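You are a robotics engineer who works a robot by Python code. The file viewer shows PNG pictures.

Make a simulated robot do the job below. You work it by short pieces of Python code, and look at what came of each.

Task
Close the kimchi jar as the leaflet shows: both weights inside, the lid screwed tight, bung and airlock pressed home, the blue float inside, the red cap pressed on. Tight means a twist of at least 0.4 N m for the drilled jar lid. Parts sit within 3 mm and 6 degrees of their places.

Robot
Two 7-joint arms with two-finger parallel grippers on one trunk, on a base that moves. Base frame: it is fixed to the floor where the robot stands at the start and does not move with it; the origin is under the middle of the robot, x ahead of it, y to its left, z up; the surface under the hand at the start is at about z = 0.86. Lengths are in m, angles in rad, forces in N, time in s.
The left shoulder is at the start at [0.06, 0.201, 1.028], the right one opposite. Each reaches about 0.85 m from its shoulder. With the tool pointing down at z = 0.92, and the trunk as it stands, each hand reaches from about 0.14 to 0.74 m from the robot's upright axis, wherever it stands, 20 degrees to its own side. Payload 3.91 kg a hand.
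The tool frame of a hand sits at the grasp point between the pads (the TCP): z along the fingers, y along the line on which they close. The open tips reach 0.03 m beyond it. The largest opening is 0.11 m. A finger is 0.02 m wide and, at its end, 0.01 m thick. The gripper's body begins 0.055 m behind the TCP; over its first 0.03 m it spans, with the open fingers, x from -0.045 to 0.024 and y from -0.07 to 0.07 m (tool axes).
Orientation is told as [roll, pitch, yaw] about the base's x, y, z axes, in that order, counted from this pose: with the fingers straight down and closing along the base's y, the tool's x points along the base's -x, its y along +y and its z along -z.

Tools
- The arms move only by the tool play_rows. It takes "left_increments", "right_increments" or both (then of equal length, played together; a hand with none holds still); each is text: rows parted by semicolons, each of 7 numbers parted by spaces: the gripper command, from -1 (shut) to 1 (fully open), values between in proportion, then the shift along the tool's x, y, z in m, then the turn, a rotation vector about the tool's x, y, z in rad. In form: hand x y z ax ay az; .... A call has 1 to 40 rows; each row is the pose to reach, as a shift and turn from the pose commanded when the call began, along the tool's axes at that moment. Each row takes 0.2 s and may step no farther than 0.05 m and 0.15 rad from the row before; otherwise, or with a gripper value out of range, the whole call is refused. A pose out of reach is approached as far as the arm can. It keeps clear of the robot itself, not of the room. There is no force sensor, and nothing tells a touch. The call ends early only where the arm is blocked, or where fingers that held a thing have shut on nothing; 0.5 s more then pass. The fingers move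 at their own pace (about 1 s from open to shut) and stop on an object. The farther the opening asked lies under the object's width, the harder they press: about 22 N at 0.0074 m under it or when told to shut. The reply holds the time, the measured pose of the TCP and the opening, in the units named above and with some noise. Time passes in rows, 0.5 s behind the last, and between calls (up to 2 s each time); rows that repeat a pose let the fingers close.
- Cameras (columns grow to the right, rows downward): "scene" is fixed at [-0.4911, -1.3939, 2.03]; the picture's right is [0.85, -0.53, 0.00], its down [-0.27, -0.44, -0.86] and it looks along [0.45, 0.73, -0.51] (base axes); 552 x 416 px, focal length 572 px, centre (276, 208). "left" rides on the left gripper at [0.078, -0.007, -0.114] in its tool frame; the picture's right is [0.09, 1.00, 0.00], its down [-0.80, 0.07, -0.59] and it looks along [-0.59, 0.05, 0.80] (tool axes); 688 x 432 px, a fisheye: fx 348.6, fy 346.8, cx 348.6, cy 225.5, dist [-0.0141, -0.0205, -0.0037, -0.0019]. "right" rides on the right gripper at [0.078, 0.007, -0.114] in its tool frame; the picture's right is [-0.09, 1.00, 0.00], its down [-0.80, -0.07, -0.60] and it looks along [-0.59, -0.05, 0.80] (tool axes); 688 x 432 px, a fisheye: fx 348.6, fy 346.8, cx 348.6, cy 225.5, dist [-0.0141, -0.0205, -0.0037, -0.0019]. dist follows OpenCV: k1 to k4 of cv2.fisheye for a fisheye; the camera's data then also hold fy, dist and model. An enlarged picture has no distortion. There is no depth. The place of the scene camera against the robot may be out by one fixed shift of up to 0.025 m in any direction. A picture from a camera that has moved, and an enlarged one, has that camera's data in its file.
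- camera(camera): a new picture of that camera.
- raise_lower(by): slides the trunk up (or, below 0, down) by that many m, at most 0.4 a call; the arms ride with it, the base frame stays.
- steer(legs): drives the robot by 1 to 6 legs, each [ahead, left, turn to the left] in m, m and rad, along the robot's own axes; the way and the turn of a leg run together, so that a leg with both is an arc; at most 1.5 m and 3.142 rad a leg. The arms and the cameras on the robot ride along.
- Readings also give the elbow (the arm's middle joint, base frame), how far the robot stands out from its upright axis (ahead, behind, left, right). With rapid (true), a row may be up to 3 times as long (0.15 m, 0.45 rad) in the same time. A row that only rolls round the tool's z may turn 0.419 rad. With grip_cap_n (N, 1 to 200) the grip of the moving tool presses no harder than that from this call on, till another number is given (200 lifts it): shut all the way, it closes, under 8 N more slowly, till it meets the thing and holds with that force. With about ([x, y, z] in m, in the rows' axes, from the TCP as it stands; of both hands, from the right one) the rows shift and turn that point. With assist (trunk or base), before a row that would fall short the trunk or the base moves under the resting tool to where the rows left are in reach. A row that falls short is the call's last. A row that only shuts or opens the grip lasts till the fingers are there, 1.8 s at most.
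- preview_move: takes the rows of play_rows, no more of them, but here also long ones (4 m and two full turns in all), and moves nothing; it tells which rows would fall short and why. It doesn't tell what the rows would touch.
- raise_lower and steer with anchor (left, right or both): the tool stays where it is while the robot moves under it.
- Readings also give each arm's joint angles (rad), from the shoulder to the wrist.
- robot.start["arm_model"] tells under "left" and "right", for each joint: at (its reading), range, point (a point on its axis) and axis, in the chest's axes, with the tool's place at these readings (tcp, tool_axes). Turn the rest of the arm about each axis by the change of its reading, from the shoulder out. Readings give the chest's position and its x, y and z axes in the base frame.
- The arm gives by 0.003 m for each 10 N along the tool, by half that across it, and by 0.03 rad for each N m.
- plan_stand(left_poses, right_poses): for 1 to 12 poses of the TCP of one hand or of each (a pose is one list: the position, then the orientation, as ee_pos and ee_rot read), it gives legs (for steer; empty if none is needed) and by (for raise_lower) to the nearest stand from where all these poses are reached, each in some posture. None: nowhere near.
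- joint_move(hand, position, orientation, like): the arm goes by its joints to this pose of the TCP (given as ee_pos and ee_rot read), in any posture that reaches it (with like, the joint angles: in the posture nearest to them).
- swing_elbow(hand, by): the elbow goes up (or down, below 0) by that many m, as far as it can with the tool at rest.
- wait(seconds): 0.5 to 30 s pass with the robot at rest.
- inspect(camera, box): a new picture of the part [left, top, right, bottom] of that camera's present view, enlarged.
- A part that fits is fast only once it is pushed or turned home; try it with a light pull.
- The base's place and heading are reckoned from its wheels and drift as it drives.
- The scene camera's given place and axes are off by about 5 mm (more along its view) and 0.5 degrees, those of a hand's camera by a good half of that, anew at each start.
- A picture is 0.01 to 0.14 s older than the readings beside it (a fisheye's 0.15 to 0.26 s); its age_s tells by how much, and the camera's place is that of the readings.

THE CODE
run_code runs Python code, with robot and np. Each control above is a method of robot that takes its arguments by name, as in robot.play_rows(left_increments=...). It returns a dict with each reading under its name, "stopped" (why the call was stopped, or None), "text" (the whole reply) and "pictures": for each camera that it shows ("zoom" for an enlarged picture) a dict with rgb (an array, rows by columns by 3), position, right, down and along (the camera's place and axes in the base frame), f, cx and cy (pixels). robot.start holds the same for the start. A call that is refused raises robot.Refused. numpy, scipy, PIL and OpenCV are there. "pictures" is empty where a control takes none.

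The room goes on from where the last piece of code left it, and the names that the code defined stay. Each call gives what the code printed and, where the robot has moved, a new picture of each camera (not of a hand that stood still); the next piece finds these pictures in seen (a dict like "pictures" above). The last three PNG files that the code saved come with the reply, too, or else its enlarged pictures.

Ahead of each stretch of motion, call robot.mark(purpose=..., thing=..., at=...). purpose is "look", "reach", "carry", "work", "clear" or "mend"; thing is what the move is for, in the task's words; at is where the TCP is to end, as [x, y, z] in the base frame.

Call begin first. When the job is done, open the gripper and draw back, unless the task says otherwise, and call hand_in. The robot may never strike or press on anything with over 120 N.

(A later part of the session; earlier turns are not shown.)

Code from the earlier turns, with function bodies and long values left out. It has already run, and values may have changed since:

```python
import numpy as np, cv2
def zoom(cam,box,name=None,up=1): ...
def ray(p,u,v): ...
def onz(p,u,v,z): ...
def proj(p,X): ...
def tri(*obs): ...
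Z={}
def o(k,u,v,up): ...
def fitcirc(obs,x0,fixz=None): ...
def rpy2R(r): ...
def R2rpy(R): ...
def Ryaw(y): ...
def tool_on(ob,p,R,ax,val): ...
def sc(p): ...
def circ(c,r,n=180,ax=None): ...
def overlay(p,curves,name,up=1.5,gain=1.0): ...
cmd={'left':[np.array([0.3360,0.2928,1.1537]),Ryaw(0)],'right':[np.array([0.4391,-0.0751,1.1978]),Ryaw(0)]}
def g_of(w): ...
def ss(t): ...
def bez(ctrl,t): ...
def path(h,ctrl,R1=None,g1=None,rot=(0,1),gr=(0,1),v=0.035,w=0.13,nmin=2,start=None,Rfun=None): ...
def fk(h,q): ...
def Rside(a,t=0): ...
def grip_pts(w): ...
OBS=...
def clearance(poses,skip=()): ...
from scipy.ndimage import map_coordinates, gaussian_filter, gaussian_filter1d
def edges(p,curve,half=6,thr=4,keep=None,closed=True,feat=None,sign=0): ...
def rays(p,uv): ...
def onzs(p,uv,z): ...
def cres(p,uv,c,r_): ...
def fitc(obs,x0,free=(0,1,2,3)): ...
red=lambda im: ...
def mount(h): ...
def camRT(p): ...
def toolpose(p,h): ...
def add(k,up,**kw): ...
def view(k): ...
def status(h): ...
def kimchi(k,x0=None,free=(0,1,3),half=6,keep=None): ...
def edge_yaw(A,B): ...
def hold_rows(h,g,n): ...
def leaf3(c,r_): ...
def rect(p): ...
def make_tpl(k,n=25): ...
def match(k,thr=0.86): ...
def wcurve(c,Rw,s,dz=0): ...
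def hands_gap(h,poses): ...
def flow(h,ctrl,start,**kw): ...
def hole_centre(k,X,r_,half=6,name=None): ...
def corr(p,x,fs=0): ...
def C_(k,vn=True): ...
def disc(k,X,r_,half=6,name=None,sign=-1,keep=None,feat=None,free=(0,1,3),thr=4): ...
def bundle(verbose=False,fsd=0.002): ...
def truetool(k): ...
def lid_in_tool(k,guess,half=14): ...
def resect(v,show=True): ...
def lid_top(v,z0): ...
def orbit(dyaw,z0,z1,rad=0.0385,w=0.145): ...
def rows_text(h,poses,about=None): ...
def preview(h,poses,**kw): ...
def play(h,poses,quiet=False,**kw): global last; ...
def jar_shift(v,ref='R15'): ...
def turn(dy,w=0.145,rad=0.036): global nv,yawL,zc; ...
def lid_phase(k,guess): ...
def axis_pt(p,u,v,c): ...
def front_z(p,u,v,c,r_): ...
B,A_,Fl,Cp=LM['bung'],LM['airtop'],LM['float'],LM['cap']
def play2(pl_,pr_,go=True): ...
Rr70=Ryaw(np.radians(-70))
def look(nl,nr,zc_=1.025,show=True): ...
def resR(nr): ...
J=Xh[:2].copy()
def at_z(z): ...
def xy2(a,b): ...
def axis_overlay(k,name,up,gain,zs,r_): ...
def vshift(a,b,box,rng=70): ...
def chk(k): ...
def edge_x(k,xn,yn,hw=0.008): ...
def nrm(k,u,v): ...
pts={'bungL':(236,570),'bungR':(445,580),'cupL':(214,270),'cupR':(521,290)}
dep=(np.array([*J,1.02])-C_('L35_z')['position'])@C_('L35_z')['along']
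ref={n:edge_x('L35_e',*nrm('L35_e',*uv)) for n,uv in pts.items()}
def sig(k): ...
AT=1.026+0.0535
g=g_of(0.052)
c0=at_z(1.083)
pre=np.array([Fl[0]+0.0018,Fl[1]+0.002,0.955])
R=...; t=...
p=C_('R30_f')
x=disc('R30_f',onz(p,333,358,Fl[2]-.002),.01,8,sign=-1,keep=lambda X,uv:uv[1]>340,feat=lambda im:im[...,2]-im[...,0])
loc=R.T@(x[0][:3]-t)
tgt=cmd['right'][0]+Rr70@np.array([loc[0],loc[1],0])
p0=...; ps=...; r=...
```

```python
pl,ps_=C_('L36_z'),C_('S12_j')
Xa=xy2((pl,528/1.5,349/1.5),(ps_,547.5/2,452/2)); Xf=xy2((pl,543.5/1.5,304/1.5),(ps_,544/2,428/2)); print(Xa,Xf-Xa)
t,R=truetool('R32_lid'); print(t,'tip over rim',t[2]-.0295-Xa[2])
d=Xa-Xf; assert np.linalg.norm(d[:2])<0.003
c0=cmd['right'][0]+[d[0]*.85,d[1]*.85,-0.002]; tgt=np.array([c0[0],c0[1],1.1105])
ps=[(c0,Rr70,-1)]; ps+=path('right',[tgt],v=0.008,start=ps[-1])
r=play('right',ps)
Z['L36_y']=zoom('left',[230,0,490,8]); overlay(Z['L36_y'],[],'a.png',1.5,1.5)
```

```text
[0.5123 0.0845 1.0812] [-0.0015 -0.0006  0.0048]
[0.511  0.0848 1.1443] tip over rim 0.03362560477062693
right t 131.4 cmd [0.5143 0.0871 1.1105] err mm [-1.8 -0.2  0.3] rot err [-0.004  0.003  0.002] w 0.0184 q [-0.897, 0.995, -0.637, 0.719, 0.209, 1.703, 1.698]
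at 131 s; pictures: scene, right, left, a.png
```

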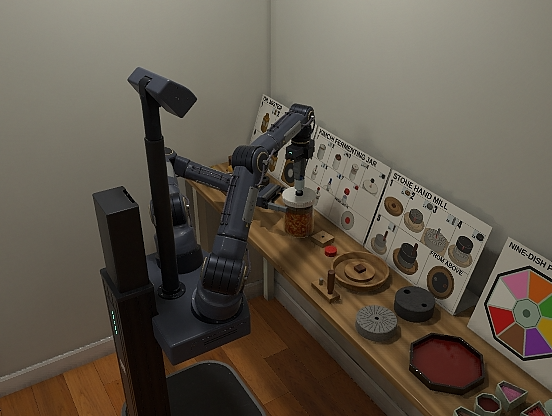

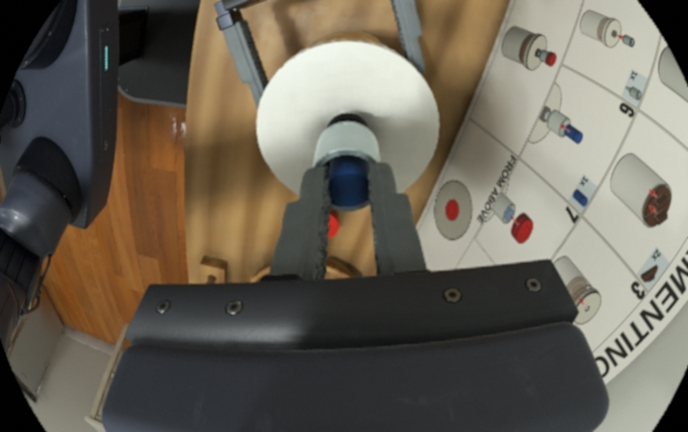

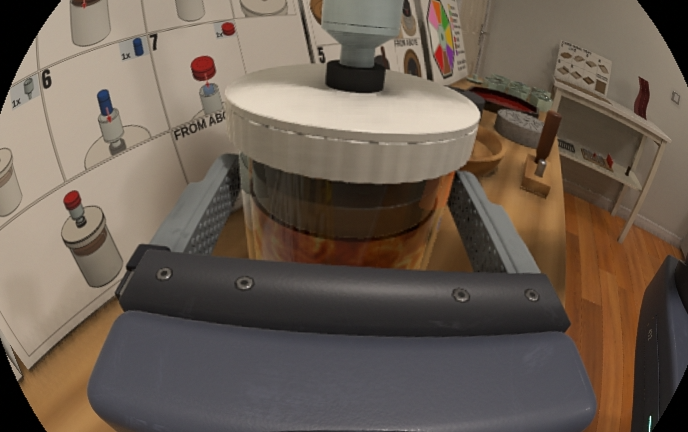

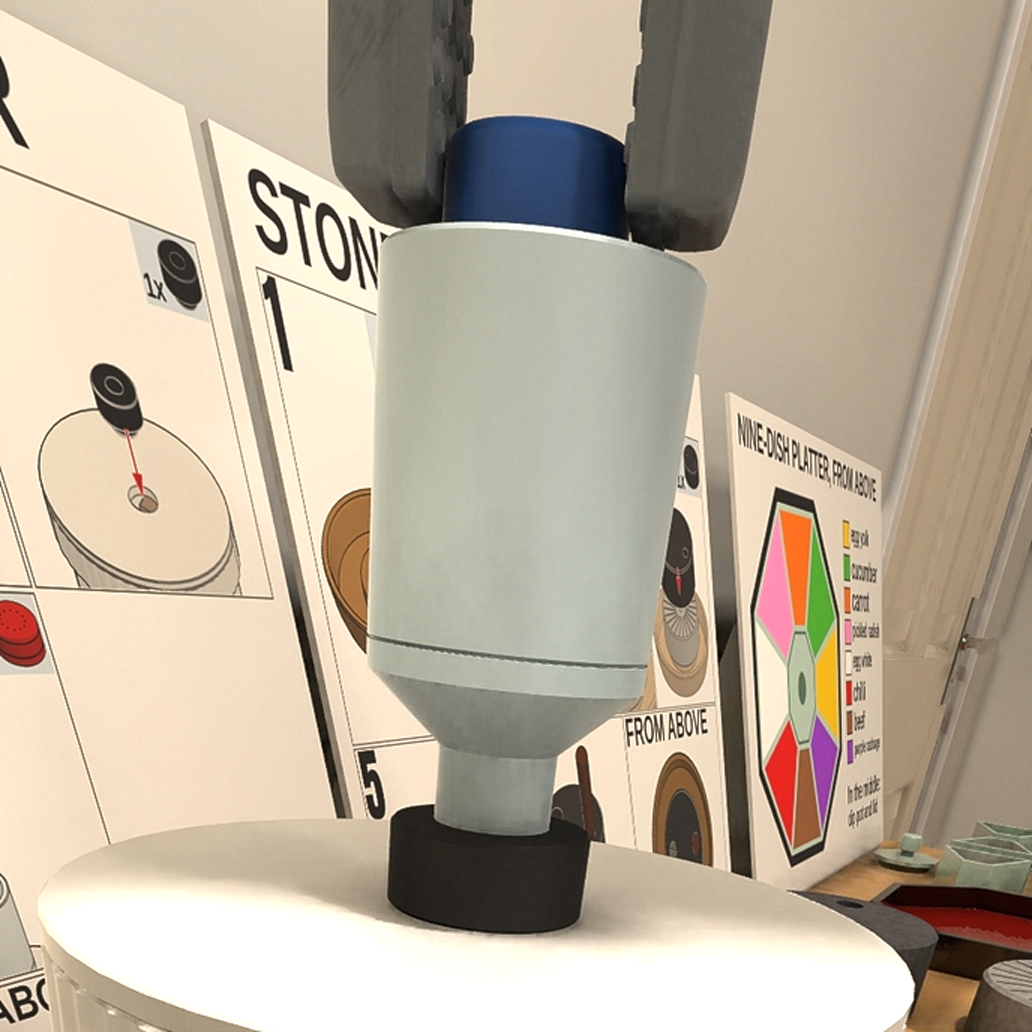

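```python
Z['S13_j']=zoom('scene',[280,160,320,195]); overlay(Z['S13_j'],[],'a.png',2,1.6)
Z['R33_f']=zoom('right',[290,110,410,230]); overlay(Z['R33_f'],[],'b.png',1,1.4)
```

```text
at 131 s; pictures: a.png, b.png
```

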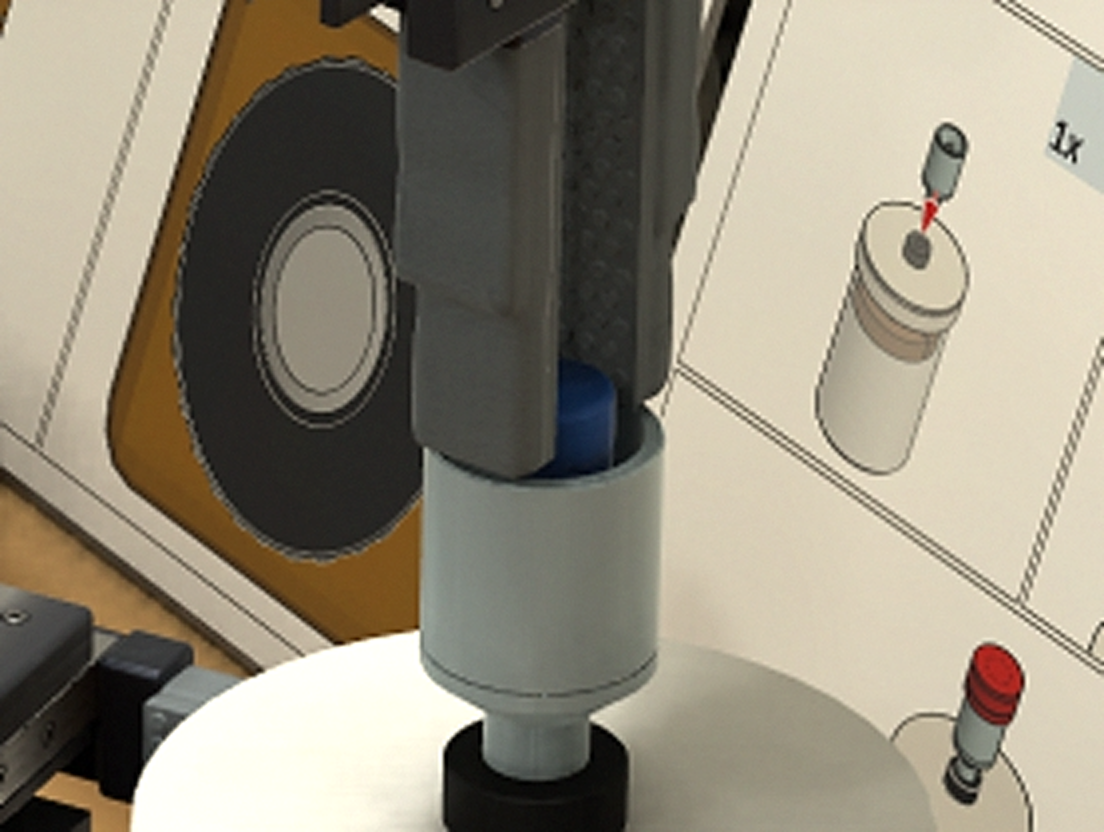

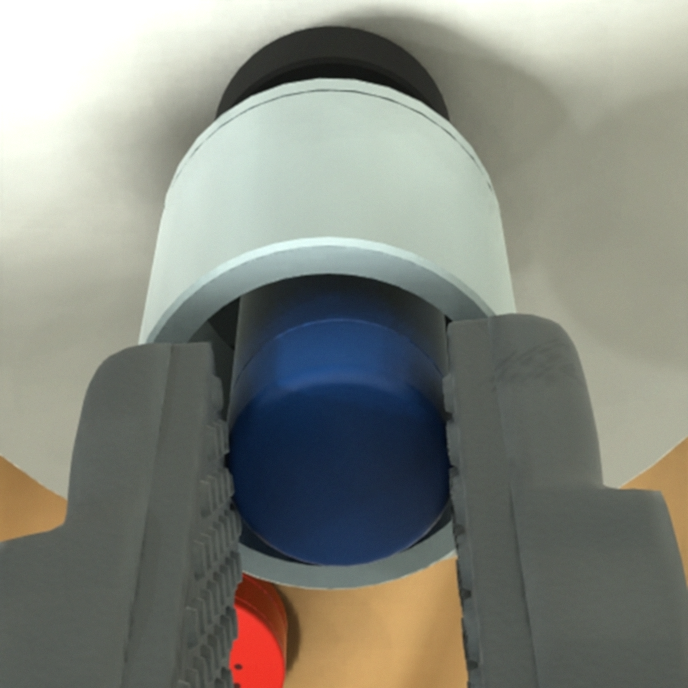

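```python
AT=1.081; OBS['air']=(*J,.018,AT+.006); OBS['bowl']=(0.555,-0.235,0.097,0.895)
c0=cmd['right'][0]+[-0.001,-0.0006,-0.0015]; g=g_of(0.034)
Rc=Ryaw(np.radians(-55)); pre=np.array([Cp[0]+0.001,Cp[1]+0.002,0.94]); p0=c0
a_=[(c0,Rr70,-1),(c0,Rr70,-1),(c0,Rr70,g)]
ps=path('right',[p0+[0,0,0.03],p0+[0.003,-0.04,0.035],pre+[0,-0.01,0.17],pre+[0,0,0.07],pre],Rc,g1=g_of(0.062),gr=(0.1,.6),v=0.035,start=a_[-1])
for q in ps: c=clearance([q]); print(np.round(q[0],3),c['lid'],c['air'],end='; ')
c=clearance(ps[1:]+[(pre-[0,0,.045],Rc,g_of(.062))]); print(c)
print('bowl edge',onz(C_('R_small'),130/1.5,880/1.5,0.89))
if min(c['lid'],c['air'])>0.012 and 'every row' in preview('right',a_+ps)['text']:
    robot.mark(purpose='clear',thing='blue float',at=(c0+[0,0,.02]).tolist())
    r=play('right',a_)
    Z['L36_x']=zoom('left',[230,0,490,8]); overlay(Z['L36_x'],[],'a.png',1,1.5); Z['R34_f']=zoom('right',[290,110,410,230]); overlay(Z['R34_f'],[],'b.png',1,1.4)
```

```text
[0.514 0.084 1.119] 0.074 0.0022; [0.515 0.065 1.128] 0.083 0.0112; [0.517 0.033 1.126] 0.0805 0.0241; [0.52  0.002 1.116] 0.0711 0.0501; [ 0.522 -0.027  1.101] 0.0648 0.0757; [ 0.524 -0.052  1.081] 0.0665 0.0889; [ 0.526 -0.072  1.056] 0.0761 0.072; [ 0.527 -0.087  1.027] 0.0885 0.0605; [ 0.528 -0.095  0.995] 0.076 0.0589; [ 0.528 -0.097  0.968] 0.0505 0.0622; [ 0.528 -0.097  0.949] 0.0347 0.0632; [ 0.528 -0.097  0.94 ] 0.0281 0.0636; {'jar': 0.0264, 'cap': 0.0105, 'handle': 0.145, 'lid': 0.0209, 'oil': 0.3114, 'bung': 0.0676, 'stand': 0.0001, 'air': 0.0112, 'bowl': 0.0222, 'table': 0.005, 'leaf': 0.0615}
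bowl edge [ 0.5477 -0.1547  0.89  ]
at 131 s; pictures: none, as the robot has not moved
```

```python
SC=np.array([onz(C_('R_small'),u/1.5,v/1.5,.884)[:2] for u,v in[(430,762),(625,712),(652,890),(470,935)]],np.float32)
X=grip_pts(.062)[:72]@Rc.T+pre; print('stand gap',min(-cv2.pointPolygonTest(SC*1000,(float(x_[0]*1000),float(x_[1]*1000)),True) for x_ in X))
ps=path('right',[p0+[0,0,0.04],p0+[0.003,-0.04,0.04],pre+[0,-0.01,0.17],pre+[0,0,0.07],pre],Rc,g1=g_of(0.062),gr=(0.1,.6),v=0.035,start=a_[-1])
if clearance(ps[1:])['air']>0.012 and 'every row' in preview('right',a_+ps)['text']:
    robot.mark(purpose='clear',thing='blue float',at=(c0+[0,0,.02]).tolist())
    r=play('right',a_)
    Z['R34_f']=zoom('right',[290,110,410,230]); overlay(Z['R34_f'],[],'a.png',1,1.4)
    if r['right_gripper_width']>0.028:
        robot.mark(purpose='reach',thing='red cap',at=[pre[0],pre[1],0.896])
        r=play('right',ps,grip_cap_n=200); t,R=status('right'); sig('L36_s')
        Z['R35_c']=zoom('right',[280,85,420,225],'b.png'); resR(35)
        Z['S14_j']=zoom('scene',[280,160,320,195]); Z['L36_x']=zoom('left',[230,0,490,8]); overlay(Z['L36_x'],[],'c.png',1,1.5)
```

```text
stand gap 9.639988760129533
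15 rows: every row is in reach
right t 132.5 cmd [0.5133 0.0865 1.109 ] err mm [-1.6 -0.   1.9] rot err [-0.004  0.001  0.002] w 0.0343 q [-0.902, 0.986, -0.637, 0.738, 0.208, 1.691, 1.696]
right t 135.3 cmd [ 0.5278 -0.097   0.94  ] err mm [-1.7 -0.5  0.5] rot err [ 0.002  0.004 -0.003] w 0.0624 q [-0.672, 0.824, -0.63, 1.435, 0.124, 1.066, 1.093]
right tool by camera [ 0.5258 -0.0977  0.9387] minus cmd mm [-2.  -0.7 -1.3] rot [ 0.0032  0.0037 -0.0043]
L36_s {'bungL': 0.02, 'bungR': -0.09, 'cupL': 0.09, 'cupR': 0.13} collar (-1, -1, 0.98)
no points for R35
at 135 s; pictures: scene, right, left, a.png, b.png, c.png
```

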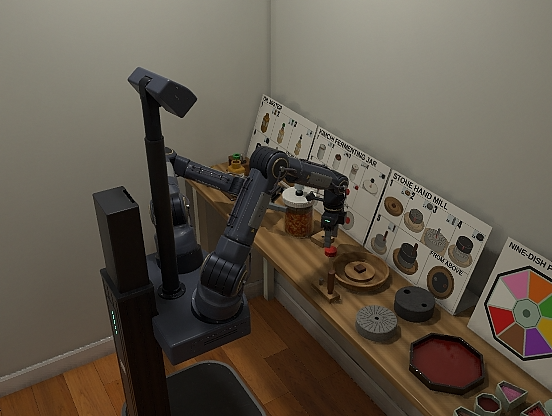

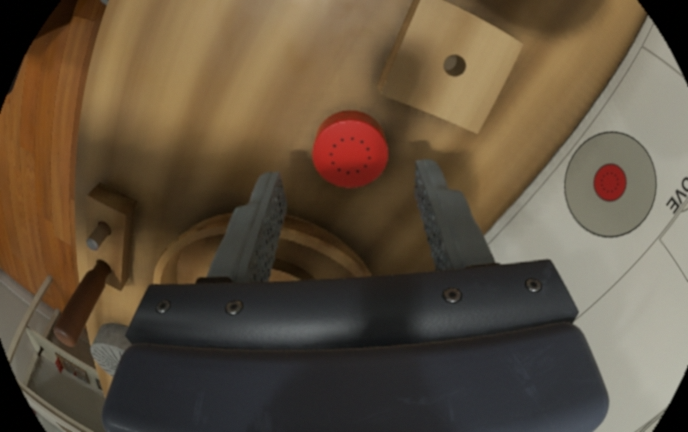

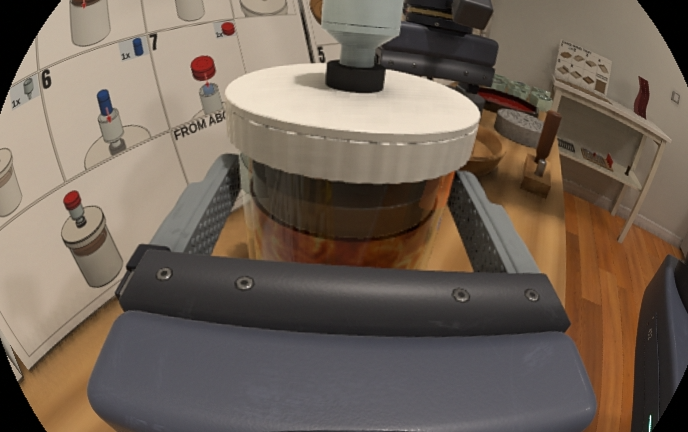

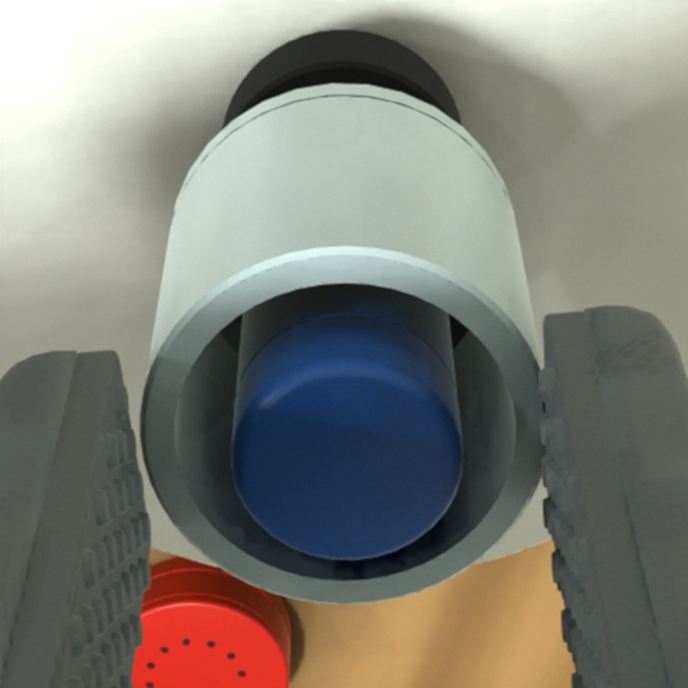

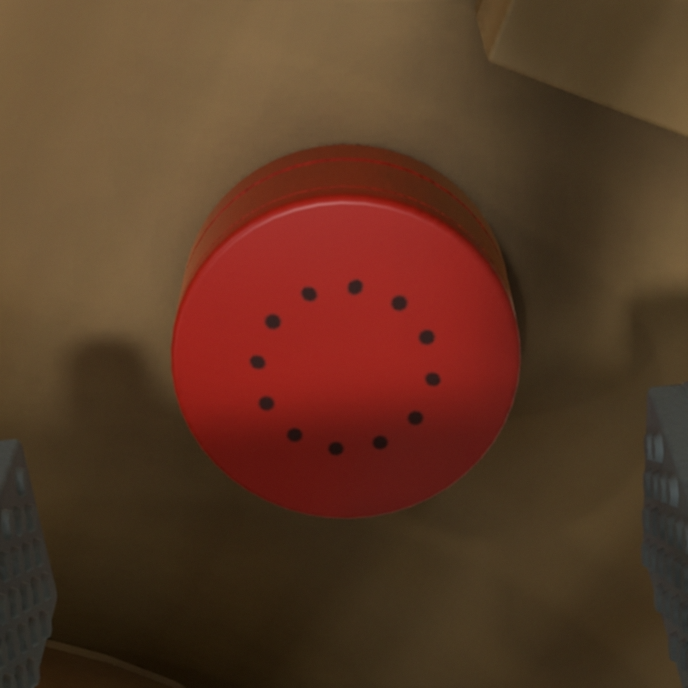

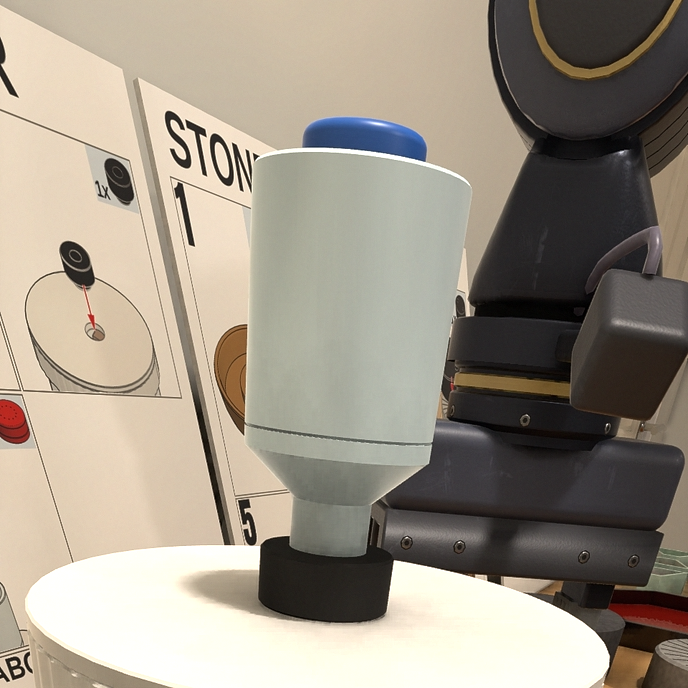

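```python
loc=R.T@(onz(C_('R35_c'),345,370.5,Cp[2]-0.0015)-t); print(loc); assert np.linalg.norm(loc[:2])<0.004
tgt=cmd['right'][0]+Rc@np.array([loc[0],loc[1],0]); tgt[2]=0.896
robot.mark(purpose='reach',thing='red cap',at=tgt.tolist())
ps=path('right',[tgt],g1=g_of(0.055),gr=(0,.5),v=0.018); ps+=[(tgt,Rc,-1)]*2
r=play('right',ps); OBS.pop('cap')
if 0.039<r['right_gripper_width']<0.044:
    hov=np.array([0.5137,0.0865,1.121]); p0=tgt
    ps=path('right',[p0+[0,0,0.12],p0+[0,0,0.2],p0+[0,0.02,0.27],hov+[0,0,0.045],hov+[0,0,0.025],hov],v=0.035)
    for q in ps: print(round(np.linalg.norm(q[0][:2]-J),3),round(q[0][2]-.0355,3),end='; ')
    print(clearance(ps[:-3]))
    if 'every row' in preview('right',ps)['text']:
        robot.mark(purpose='carry',thing='red cap',at=[hov[0],hov[1],1.108])
        r=play('right',ps); status('right')
        look(37,36); resR(36); Z['L37_z']=zoom('left',[220,0,500,8]); overlay(Z['L37_z'],[],'a.png',1.5,1.5)
        Z['S15_j']=zoom('scene',[280,155,320,190]); overlay(Z['S15_j'],[],'b.png',2,1.6); overlay(Z['R36_lid'],[],'c.png',1,1.1)
```

```text
[-0.0003  0.0007  0.0599]
right t 137.9 cmd [ 0.5285 -0.0968  0.896 ] err mm [-1.4 -0.4  1.1] rot err [ 0.001  0.001 -0.004] w 0.0418 q [-0.634, 0.887, -0.606, 1.471, 0.143, 0.958, 1.08]
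0.183 0.872; 0.183 0.894; 0.182 0.927; 0.18 0.96; 0.176 0.993; 0.168 1.025; 0.153 1.055; 0.132 1.08; 0.104 1.098; 0.073 1.109; 0.04 1.113; 0.012 1.108; 0.002 1.095; 0.003 1.086; {'jar': 0.026, 'handle': 0.1457, 'lid': 0.0205, 'oil': 0.3416, 'bung': 0.0672, 'stand': 0.0183, 'air': 0.033, 'bowl': 0.0306, 'table': 0.0171, 'leaf': 0.0638}
14 rows: every row is in reach
right t 141.2 cmd [0.5137 0.0865 1.121 ] err mm [-1.6  0.9 -0.4] rot err [ 0.002 -0.001 -0.004] w 0.0418 q [-0.881, 0.984, -0.6, 0.691, 0.185, 1.726, 1.454]
right tool by camera [0.5135 0.0874 1.1219] minus cmd mm [-0.2  0.9  0.9] rot [ 0.0031 -0.0002 -0.0058]
L37 n 17 rms 0.45 [-0.6 -0.6 -1.1] [ 0.8  0.3 -0.7]
R36 n 10 rms 1.0 [-0.8 -2.1 -1.9] [-2.1  0.8  1. ]
at 141 s; pictures: scene, right, left, a.png, b.png, c.png
```

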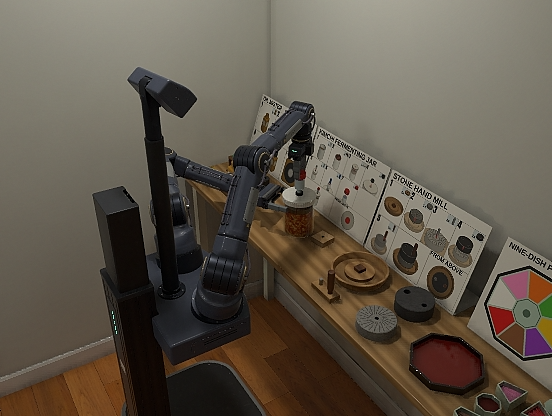

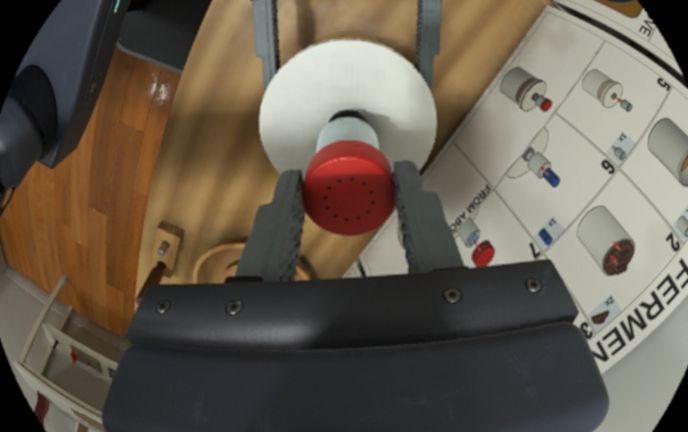

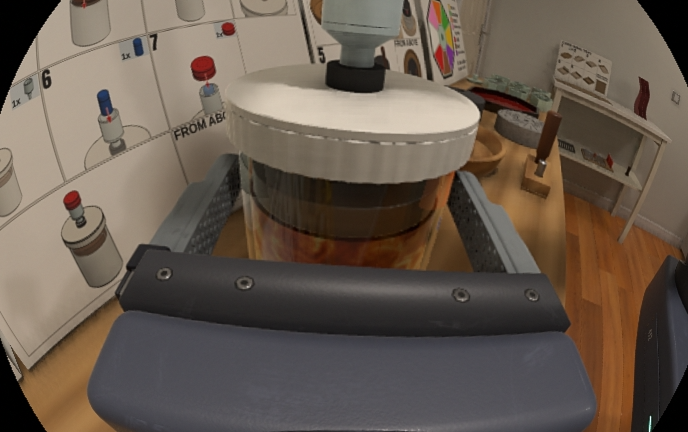

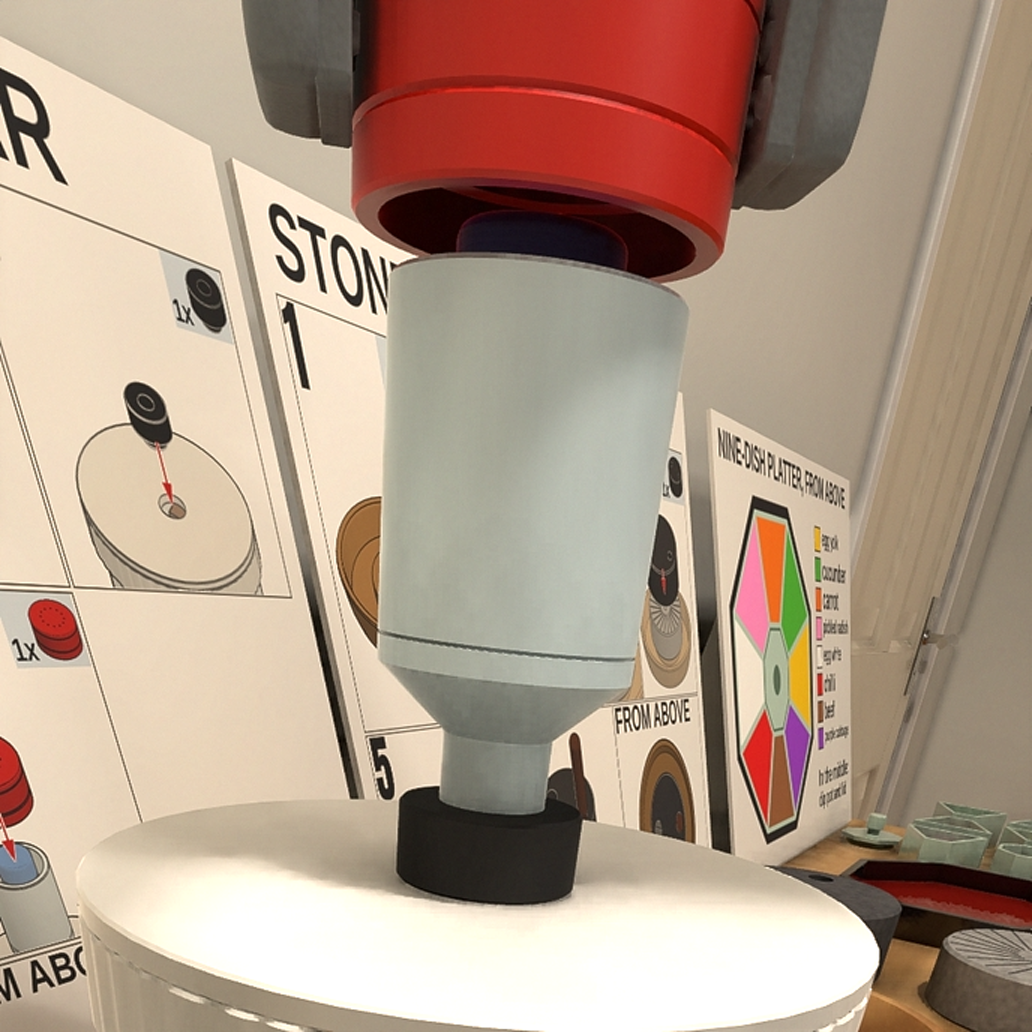

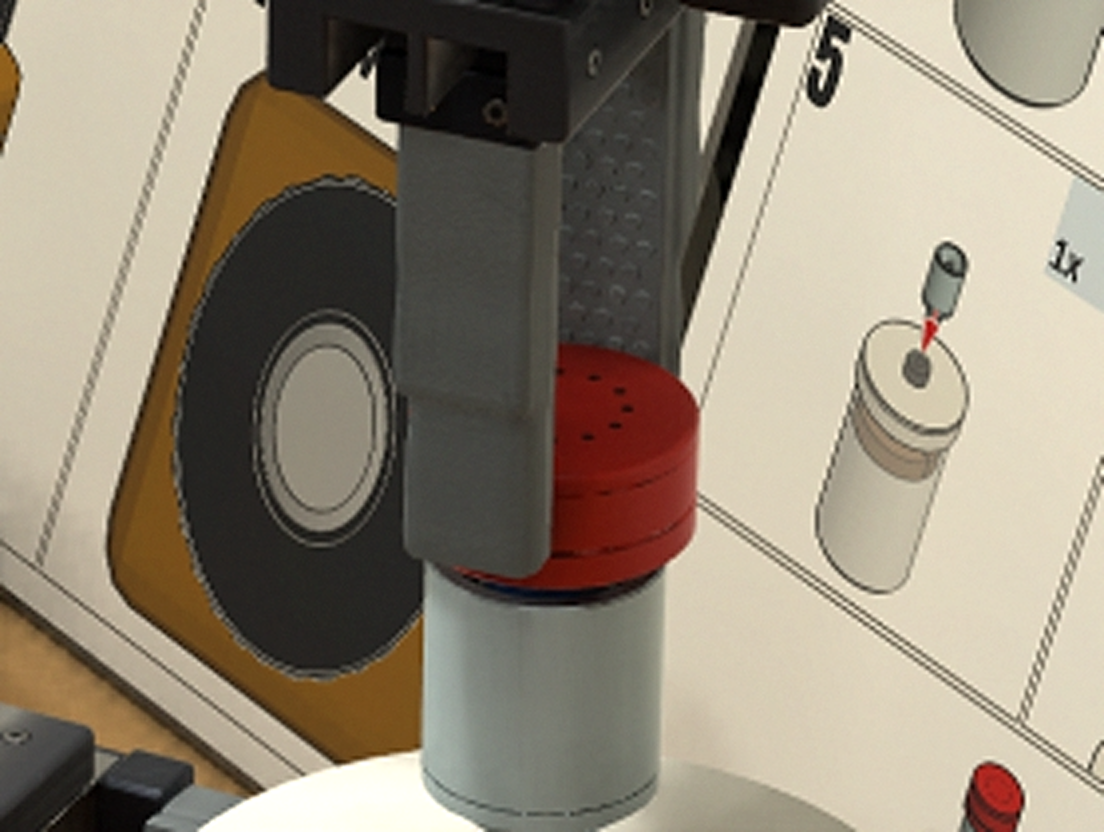

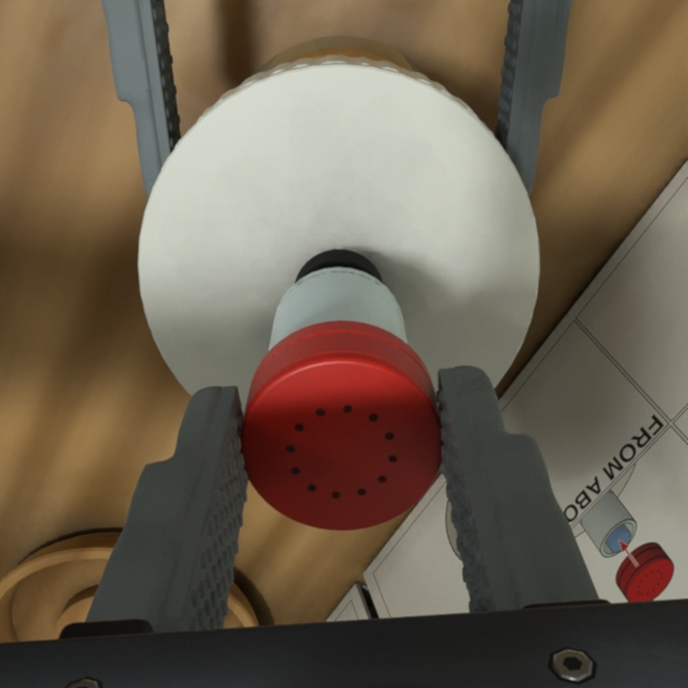

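```python
def sil(k,c,z_,r_,side,hw=0.003):
    """lateral place of an upright cylinder's outline at height z, from the axis c"""
    p=C_(k); h=np.array(c[:2])-p['position'][:2]; h/=np.linalg.norm(h); n=np.array([h[1],-h[0],0]); s=side*r_+np.linspace(-hw,hw,241)
    im=p['rgb'].astype(float); pr=0
    for dz in np.linspace(-.0012,.0012,9):
        uv=proj(p,np.array([c[0],c[1],z_+dz])+s[:,None]*n); pr=pr+np.stack([map_coordinates(im[...,i],[uv[:,1]-.5,uv[:,0]-.5],order=1) for i in range(3)],1)
    return s[np.linalg.norm(gaussian_filter1d(pr,8,axis=0,order=1),axis=1).argmax()],n[:2]
JA=np.array([0.5123,0.0845])
def cap_off(kl,ks,zc_):
    cl,nl=sil(kl,JA,1.066,.018,-1,.0015); cr,_=sil(kl,JA,1.066,.018,1,.0015); pl_,_=sil(kl,JA,zc_,.0213,-1); pr_,_=sil(kl,JA,zc_,.0213,1)
    sr,ns=sil(ks,JA,1.06,.018,1,.0015); sp,_=sil(ks,JA,zc_+.004,.0213,1)
    dl=(pl_+pr_)/2-(cl+cr)/2; ds=(sp-sr)-((pr_-pl_)-(cr-cl))/2
    d=np.linalg.solve(np.stack([nl,ns]),[dl,ds]); print('cup',cl,cr,sr,'cap',pl_,pr_,sp,'dl,ds',round(dl*1000,2),round(ds*1000,2),'off mm',d*1000); return d
print(axis_pt(C_('L37_z'),352/1.5,205/1.5,JA),axis_pt(C_('L37_z'),724/1.5,252/1.5,JA))
d=cap_off('L37_z','S15_j',1.0885)
assert np.linalg.norm(d)<0.0025
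tgt=cmd['right'][0]+[-d[0]*.8,-d[1]*.8,-0.0035]
r=play('right',[(tgt,Rc,-1)]*2)
Z['L37_y']=zoom('left',[220,0,500,8]); Z['S16_j']=zoom('scene',[280,155,320,190]); overlay(Z['L37_y'],[],'a.png',1.5,1.5)
d=cap_off('L37_y','S16_j',1.0855)
```

```text
(-0.022, 1.0859) (0.0208, 1.0857)
cup -0.0176875 0.018699999999999998 0.0178375 cap -0.022199999999999998 0.02085 0.022025 dl,ds -1.18 0.86 off mm [1.2065 0.2451]
right t 141.6 cmd [0.5127 0.0863 1.1175] err mm [-0.8  0.9 -0.7] rot err [ 0.001  0.001 -0.004] w 0.0418 q [-0.887, 0.981, -0.6, 0.709, 0.183, 1.714, 1.454]
cup -0.017662499999999998 0.0187125 0.0178625 cap -0.0217 0.021374999999999998 0.021175 dl,ds -0.69 -0.04 off mm [0.4195 0.6777]
at 142 s; pictures: scene, left, a.png
```

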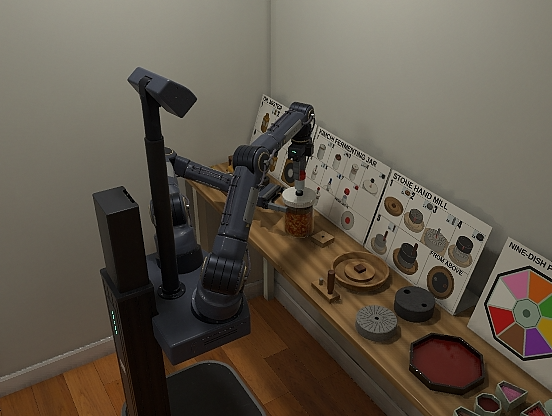

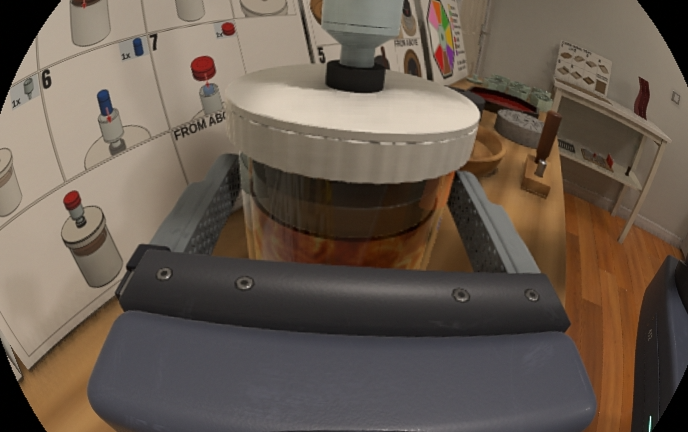

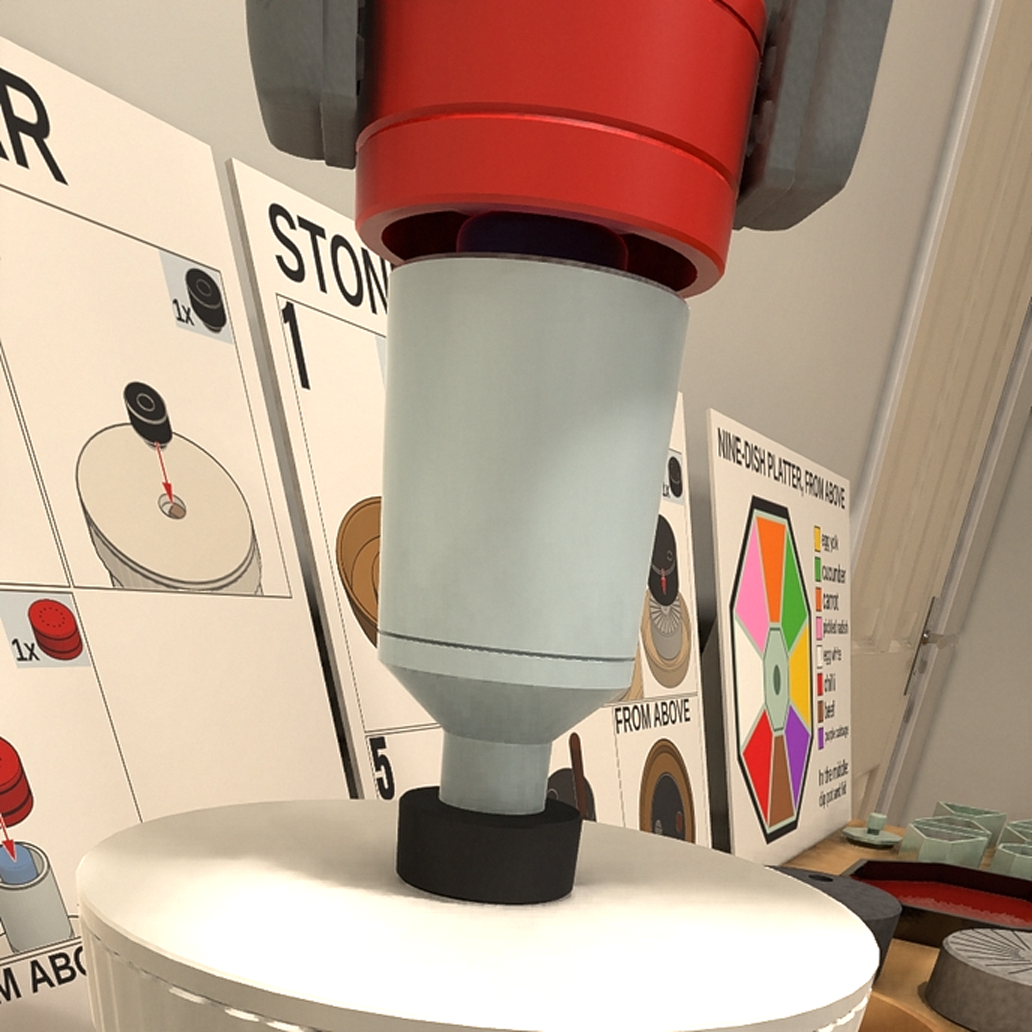

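```python
def cap_z(k):
    p=C_(k); h=JA-p['position'][:2]; h/=np.linalg.norm(h); zs=np.linspace(1.065,1.10,701)
    uv=proj(p,np.stack([np.full(701,JA[0]-h[0]*.0213),np.full(701,JA[1]-h[1]*.0213),zs],1)); im=p['rgb'].astype(float)
    pr=map_coordinates(im[...,0]-im[...,1],[uv[:,1]-.5,uv[:,0]-.5],order=1); return round(float(zs[np.argmax(pr>0.6*np.median(pr[-150:]))]),4)
def capchk(n):
    Z['L37_%s'%n]=zoom('left',[220,0,500,8]); Z['S_%s'%n]=zoom('scene',[280,155,320,190]); zb=cap_z('L37_%s'%n); print('cap bottom',zb)
    d=cap_off('L37_%s'%n,'S_%s'%n,zb+.002); sig('L37_s'+n); return zb,d
print(cap_z('L37_z'),cap_z('L37_y'))
c0=cmd['right'][0]+[-0.00035,-0.00055,-0.0007]; tgt=np.array([c0[0],c0[1],1.1105])
robot.mark(purpose='work',thing='red cap',at=[tgt[0],tgt[1],1.108])
ps=[(c0,Rc,-1)]; ps+=path('right',[tgt],v=0.003,start=ps[-1])
r=play('right',ps); zb,d=capchk('a'); overlay(Z['L37_a'],[],'a.png',1.5,1.5)
```

```text
1.0853 1.0837
right t 143.1 cmd [0.5124 0.0858 1.1105] err mm [-0.6  0.1  1.7] rot err [ 0.    -0.002 -0.004] w 0.0418 q [-0.894, 0.972, -0.602, 0.747, 0.18, 1.684, 1.45]
cap bottom 1.0756
cup -0.0175875 0.018637499999999998 0.017775 cap -0.0206 0.02215 0.0215 dl,ds 0.25 0.46 off mm [ 0.0841 -0.695 ]
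L37_sa {'bungL': 0.03, 'bungR': -0.09, 'cupL': 0.22, 'cupR': 0.45} collar (0, -1, 0.98)
at 143 s; pictures: scene, right, left, a.png
```

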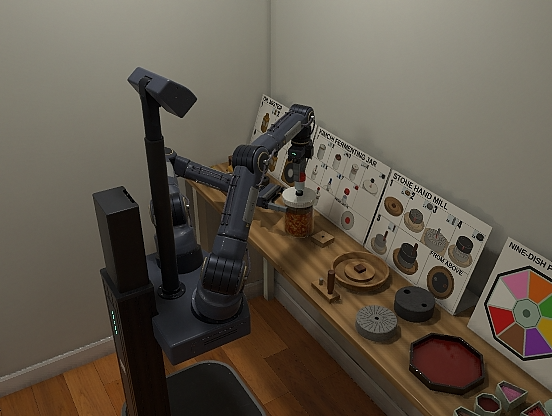

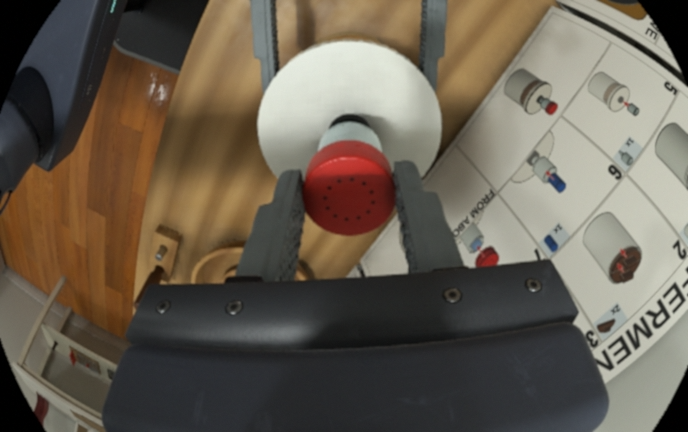

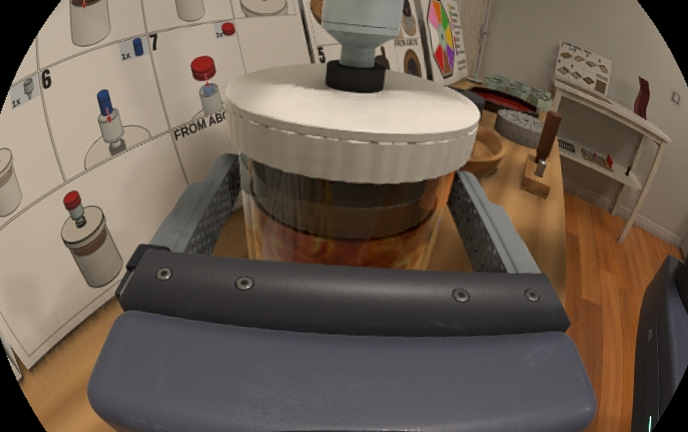

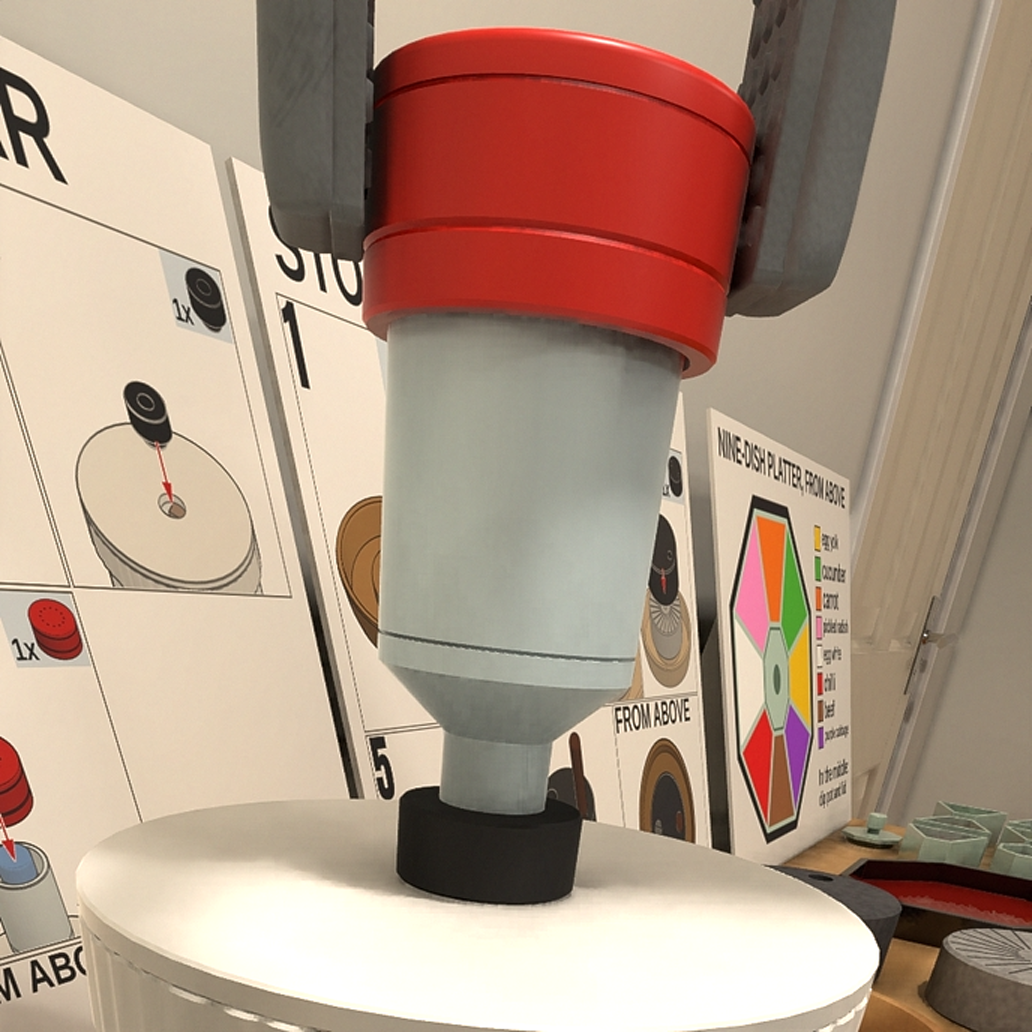

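```python
c0=cmd['right'][0]+[0.0001,0.0004,-0.0007]; tgt=np.array([c0[0],c0[1],1.103])
ps=[(c0,Rc,-1)]; ps+=path('right',[tgt],v=0.003,start=ps[-1])
r=play('right',ps); zb,d=capchk('b'); overlay(Z['L37_b'],[],'a.png',1.5,1.5)
```

```text
right t 144.3 cmd [0.5125 0.0862 1.103 ] err mm [-0.3  0.1  8.7] rot err [ 0.001 -0.004 -0.004] w 0.0418 q [-0.895, 0.974, -0.602, 0.75, 0.18, 1.677, 1.452]
cap bottom 1.0739
cup -0.01705 0.018987499999999997 0.017312499999999998 cap -0.020575 0.022449999999999998 0.021075 dl,ds -0.03 0.27 off mm [ 0.1617 -0.2394]
L37_sb {'bungL': 0.29, 'bungR': 0.17, 'cupL': 0.64, 'cupR': 0.16} collar (2, 0, 0.99)
at 144 s; pictures: scene, a.png
```

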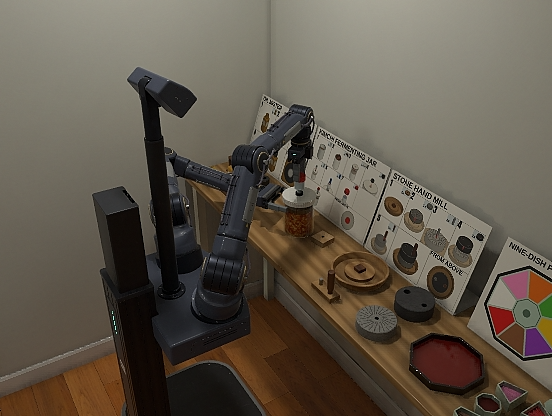

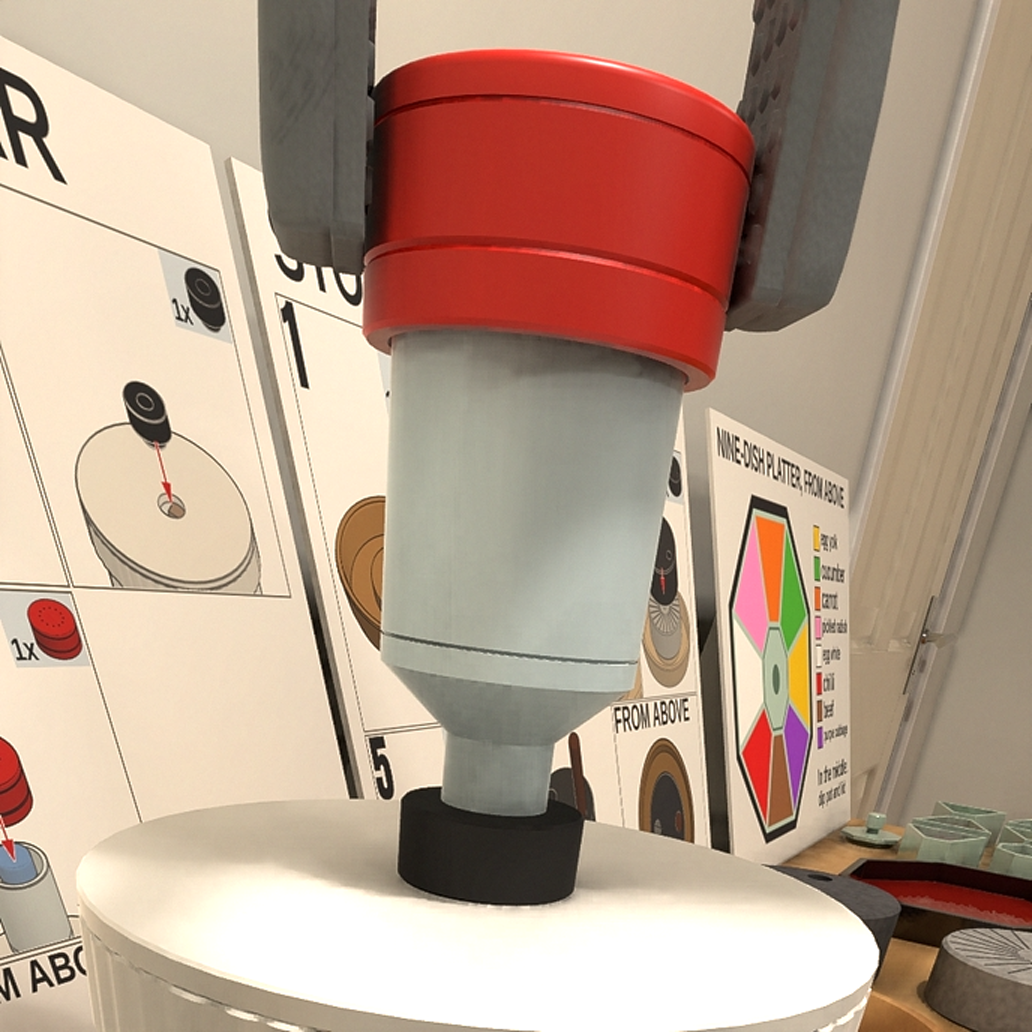

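```python
def lidx(k):
    return [round(float((edge_x(k,*nrm('L37_z',*uv),hw=.012)-edge_x('L37_z',*nrm('L37_z',*uv),hw=.012))*dep*1000),2) for uv in [(77/1.5,877/1.5),(879/1.5,955/1.5)]]
print('lid',lidx('L37_a'),lidx('L37_b'))
g=g_of(0.056); c0=at_z(1.1075)+[0.0003,0.0002,0]
robot.mark(purpose='clear',thing='red cap',at=at_z(1.15).tolist())
r=play('right',[((c0+cmd['right'][0])/2,Rc,-1),(c0,Rc,-1),(c0,Rc,g)]); zb,d=capchk('c'); overlay(Z['L37_c'],[],'a.png',1.5,1.5); print('lid',lidx('L37_c'))
```

```text
lid [0.0, 0.0] [0.02, -0.04]
right t 145.7 cmd [0.5128 0.0864 1.1075] err mm [-1.3  0.4  0.6] rot err [ 0.     0.    -0.001] w 0.0569 q [-0.894, 0.976, -0.6, 0.756, 0.18, 1.676, 1.452]
cap bottom 1.0742
cup -0.017474999999999997 0.018699999999999998 0.017675 cap -0.02105 0.021925 0.0215 dl,ds -0.17 0.42 off mm [ 0.3359 -0.2616]
L37_sc {'bungL': 0.26, 'bungR': 0.09, 'cupL': 0.4, 'cupR': 0.35} collar (1, 0, 0.99)
lid [0.11, -0.17]
at 146 s; pictures: scene, right, a.png
```

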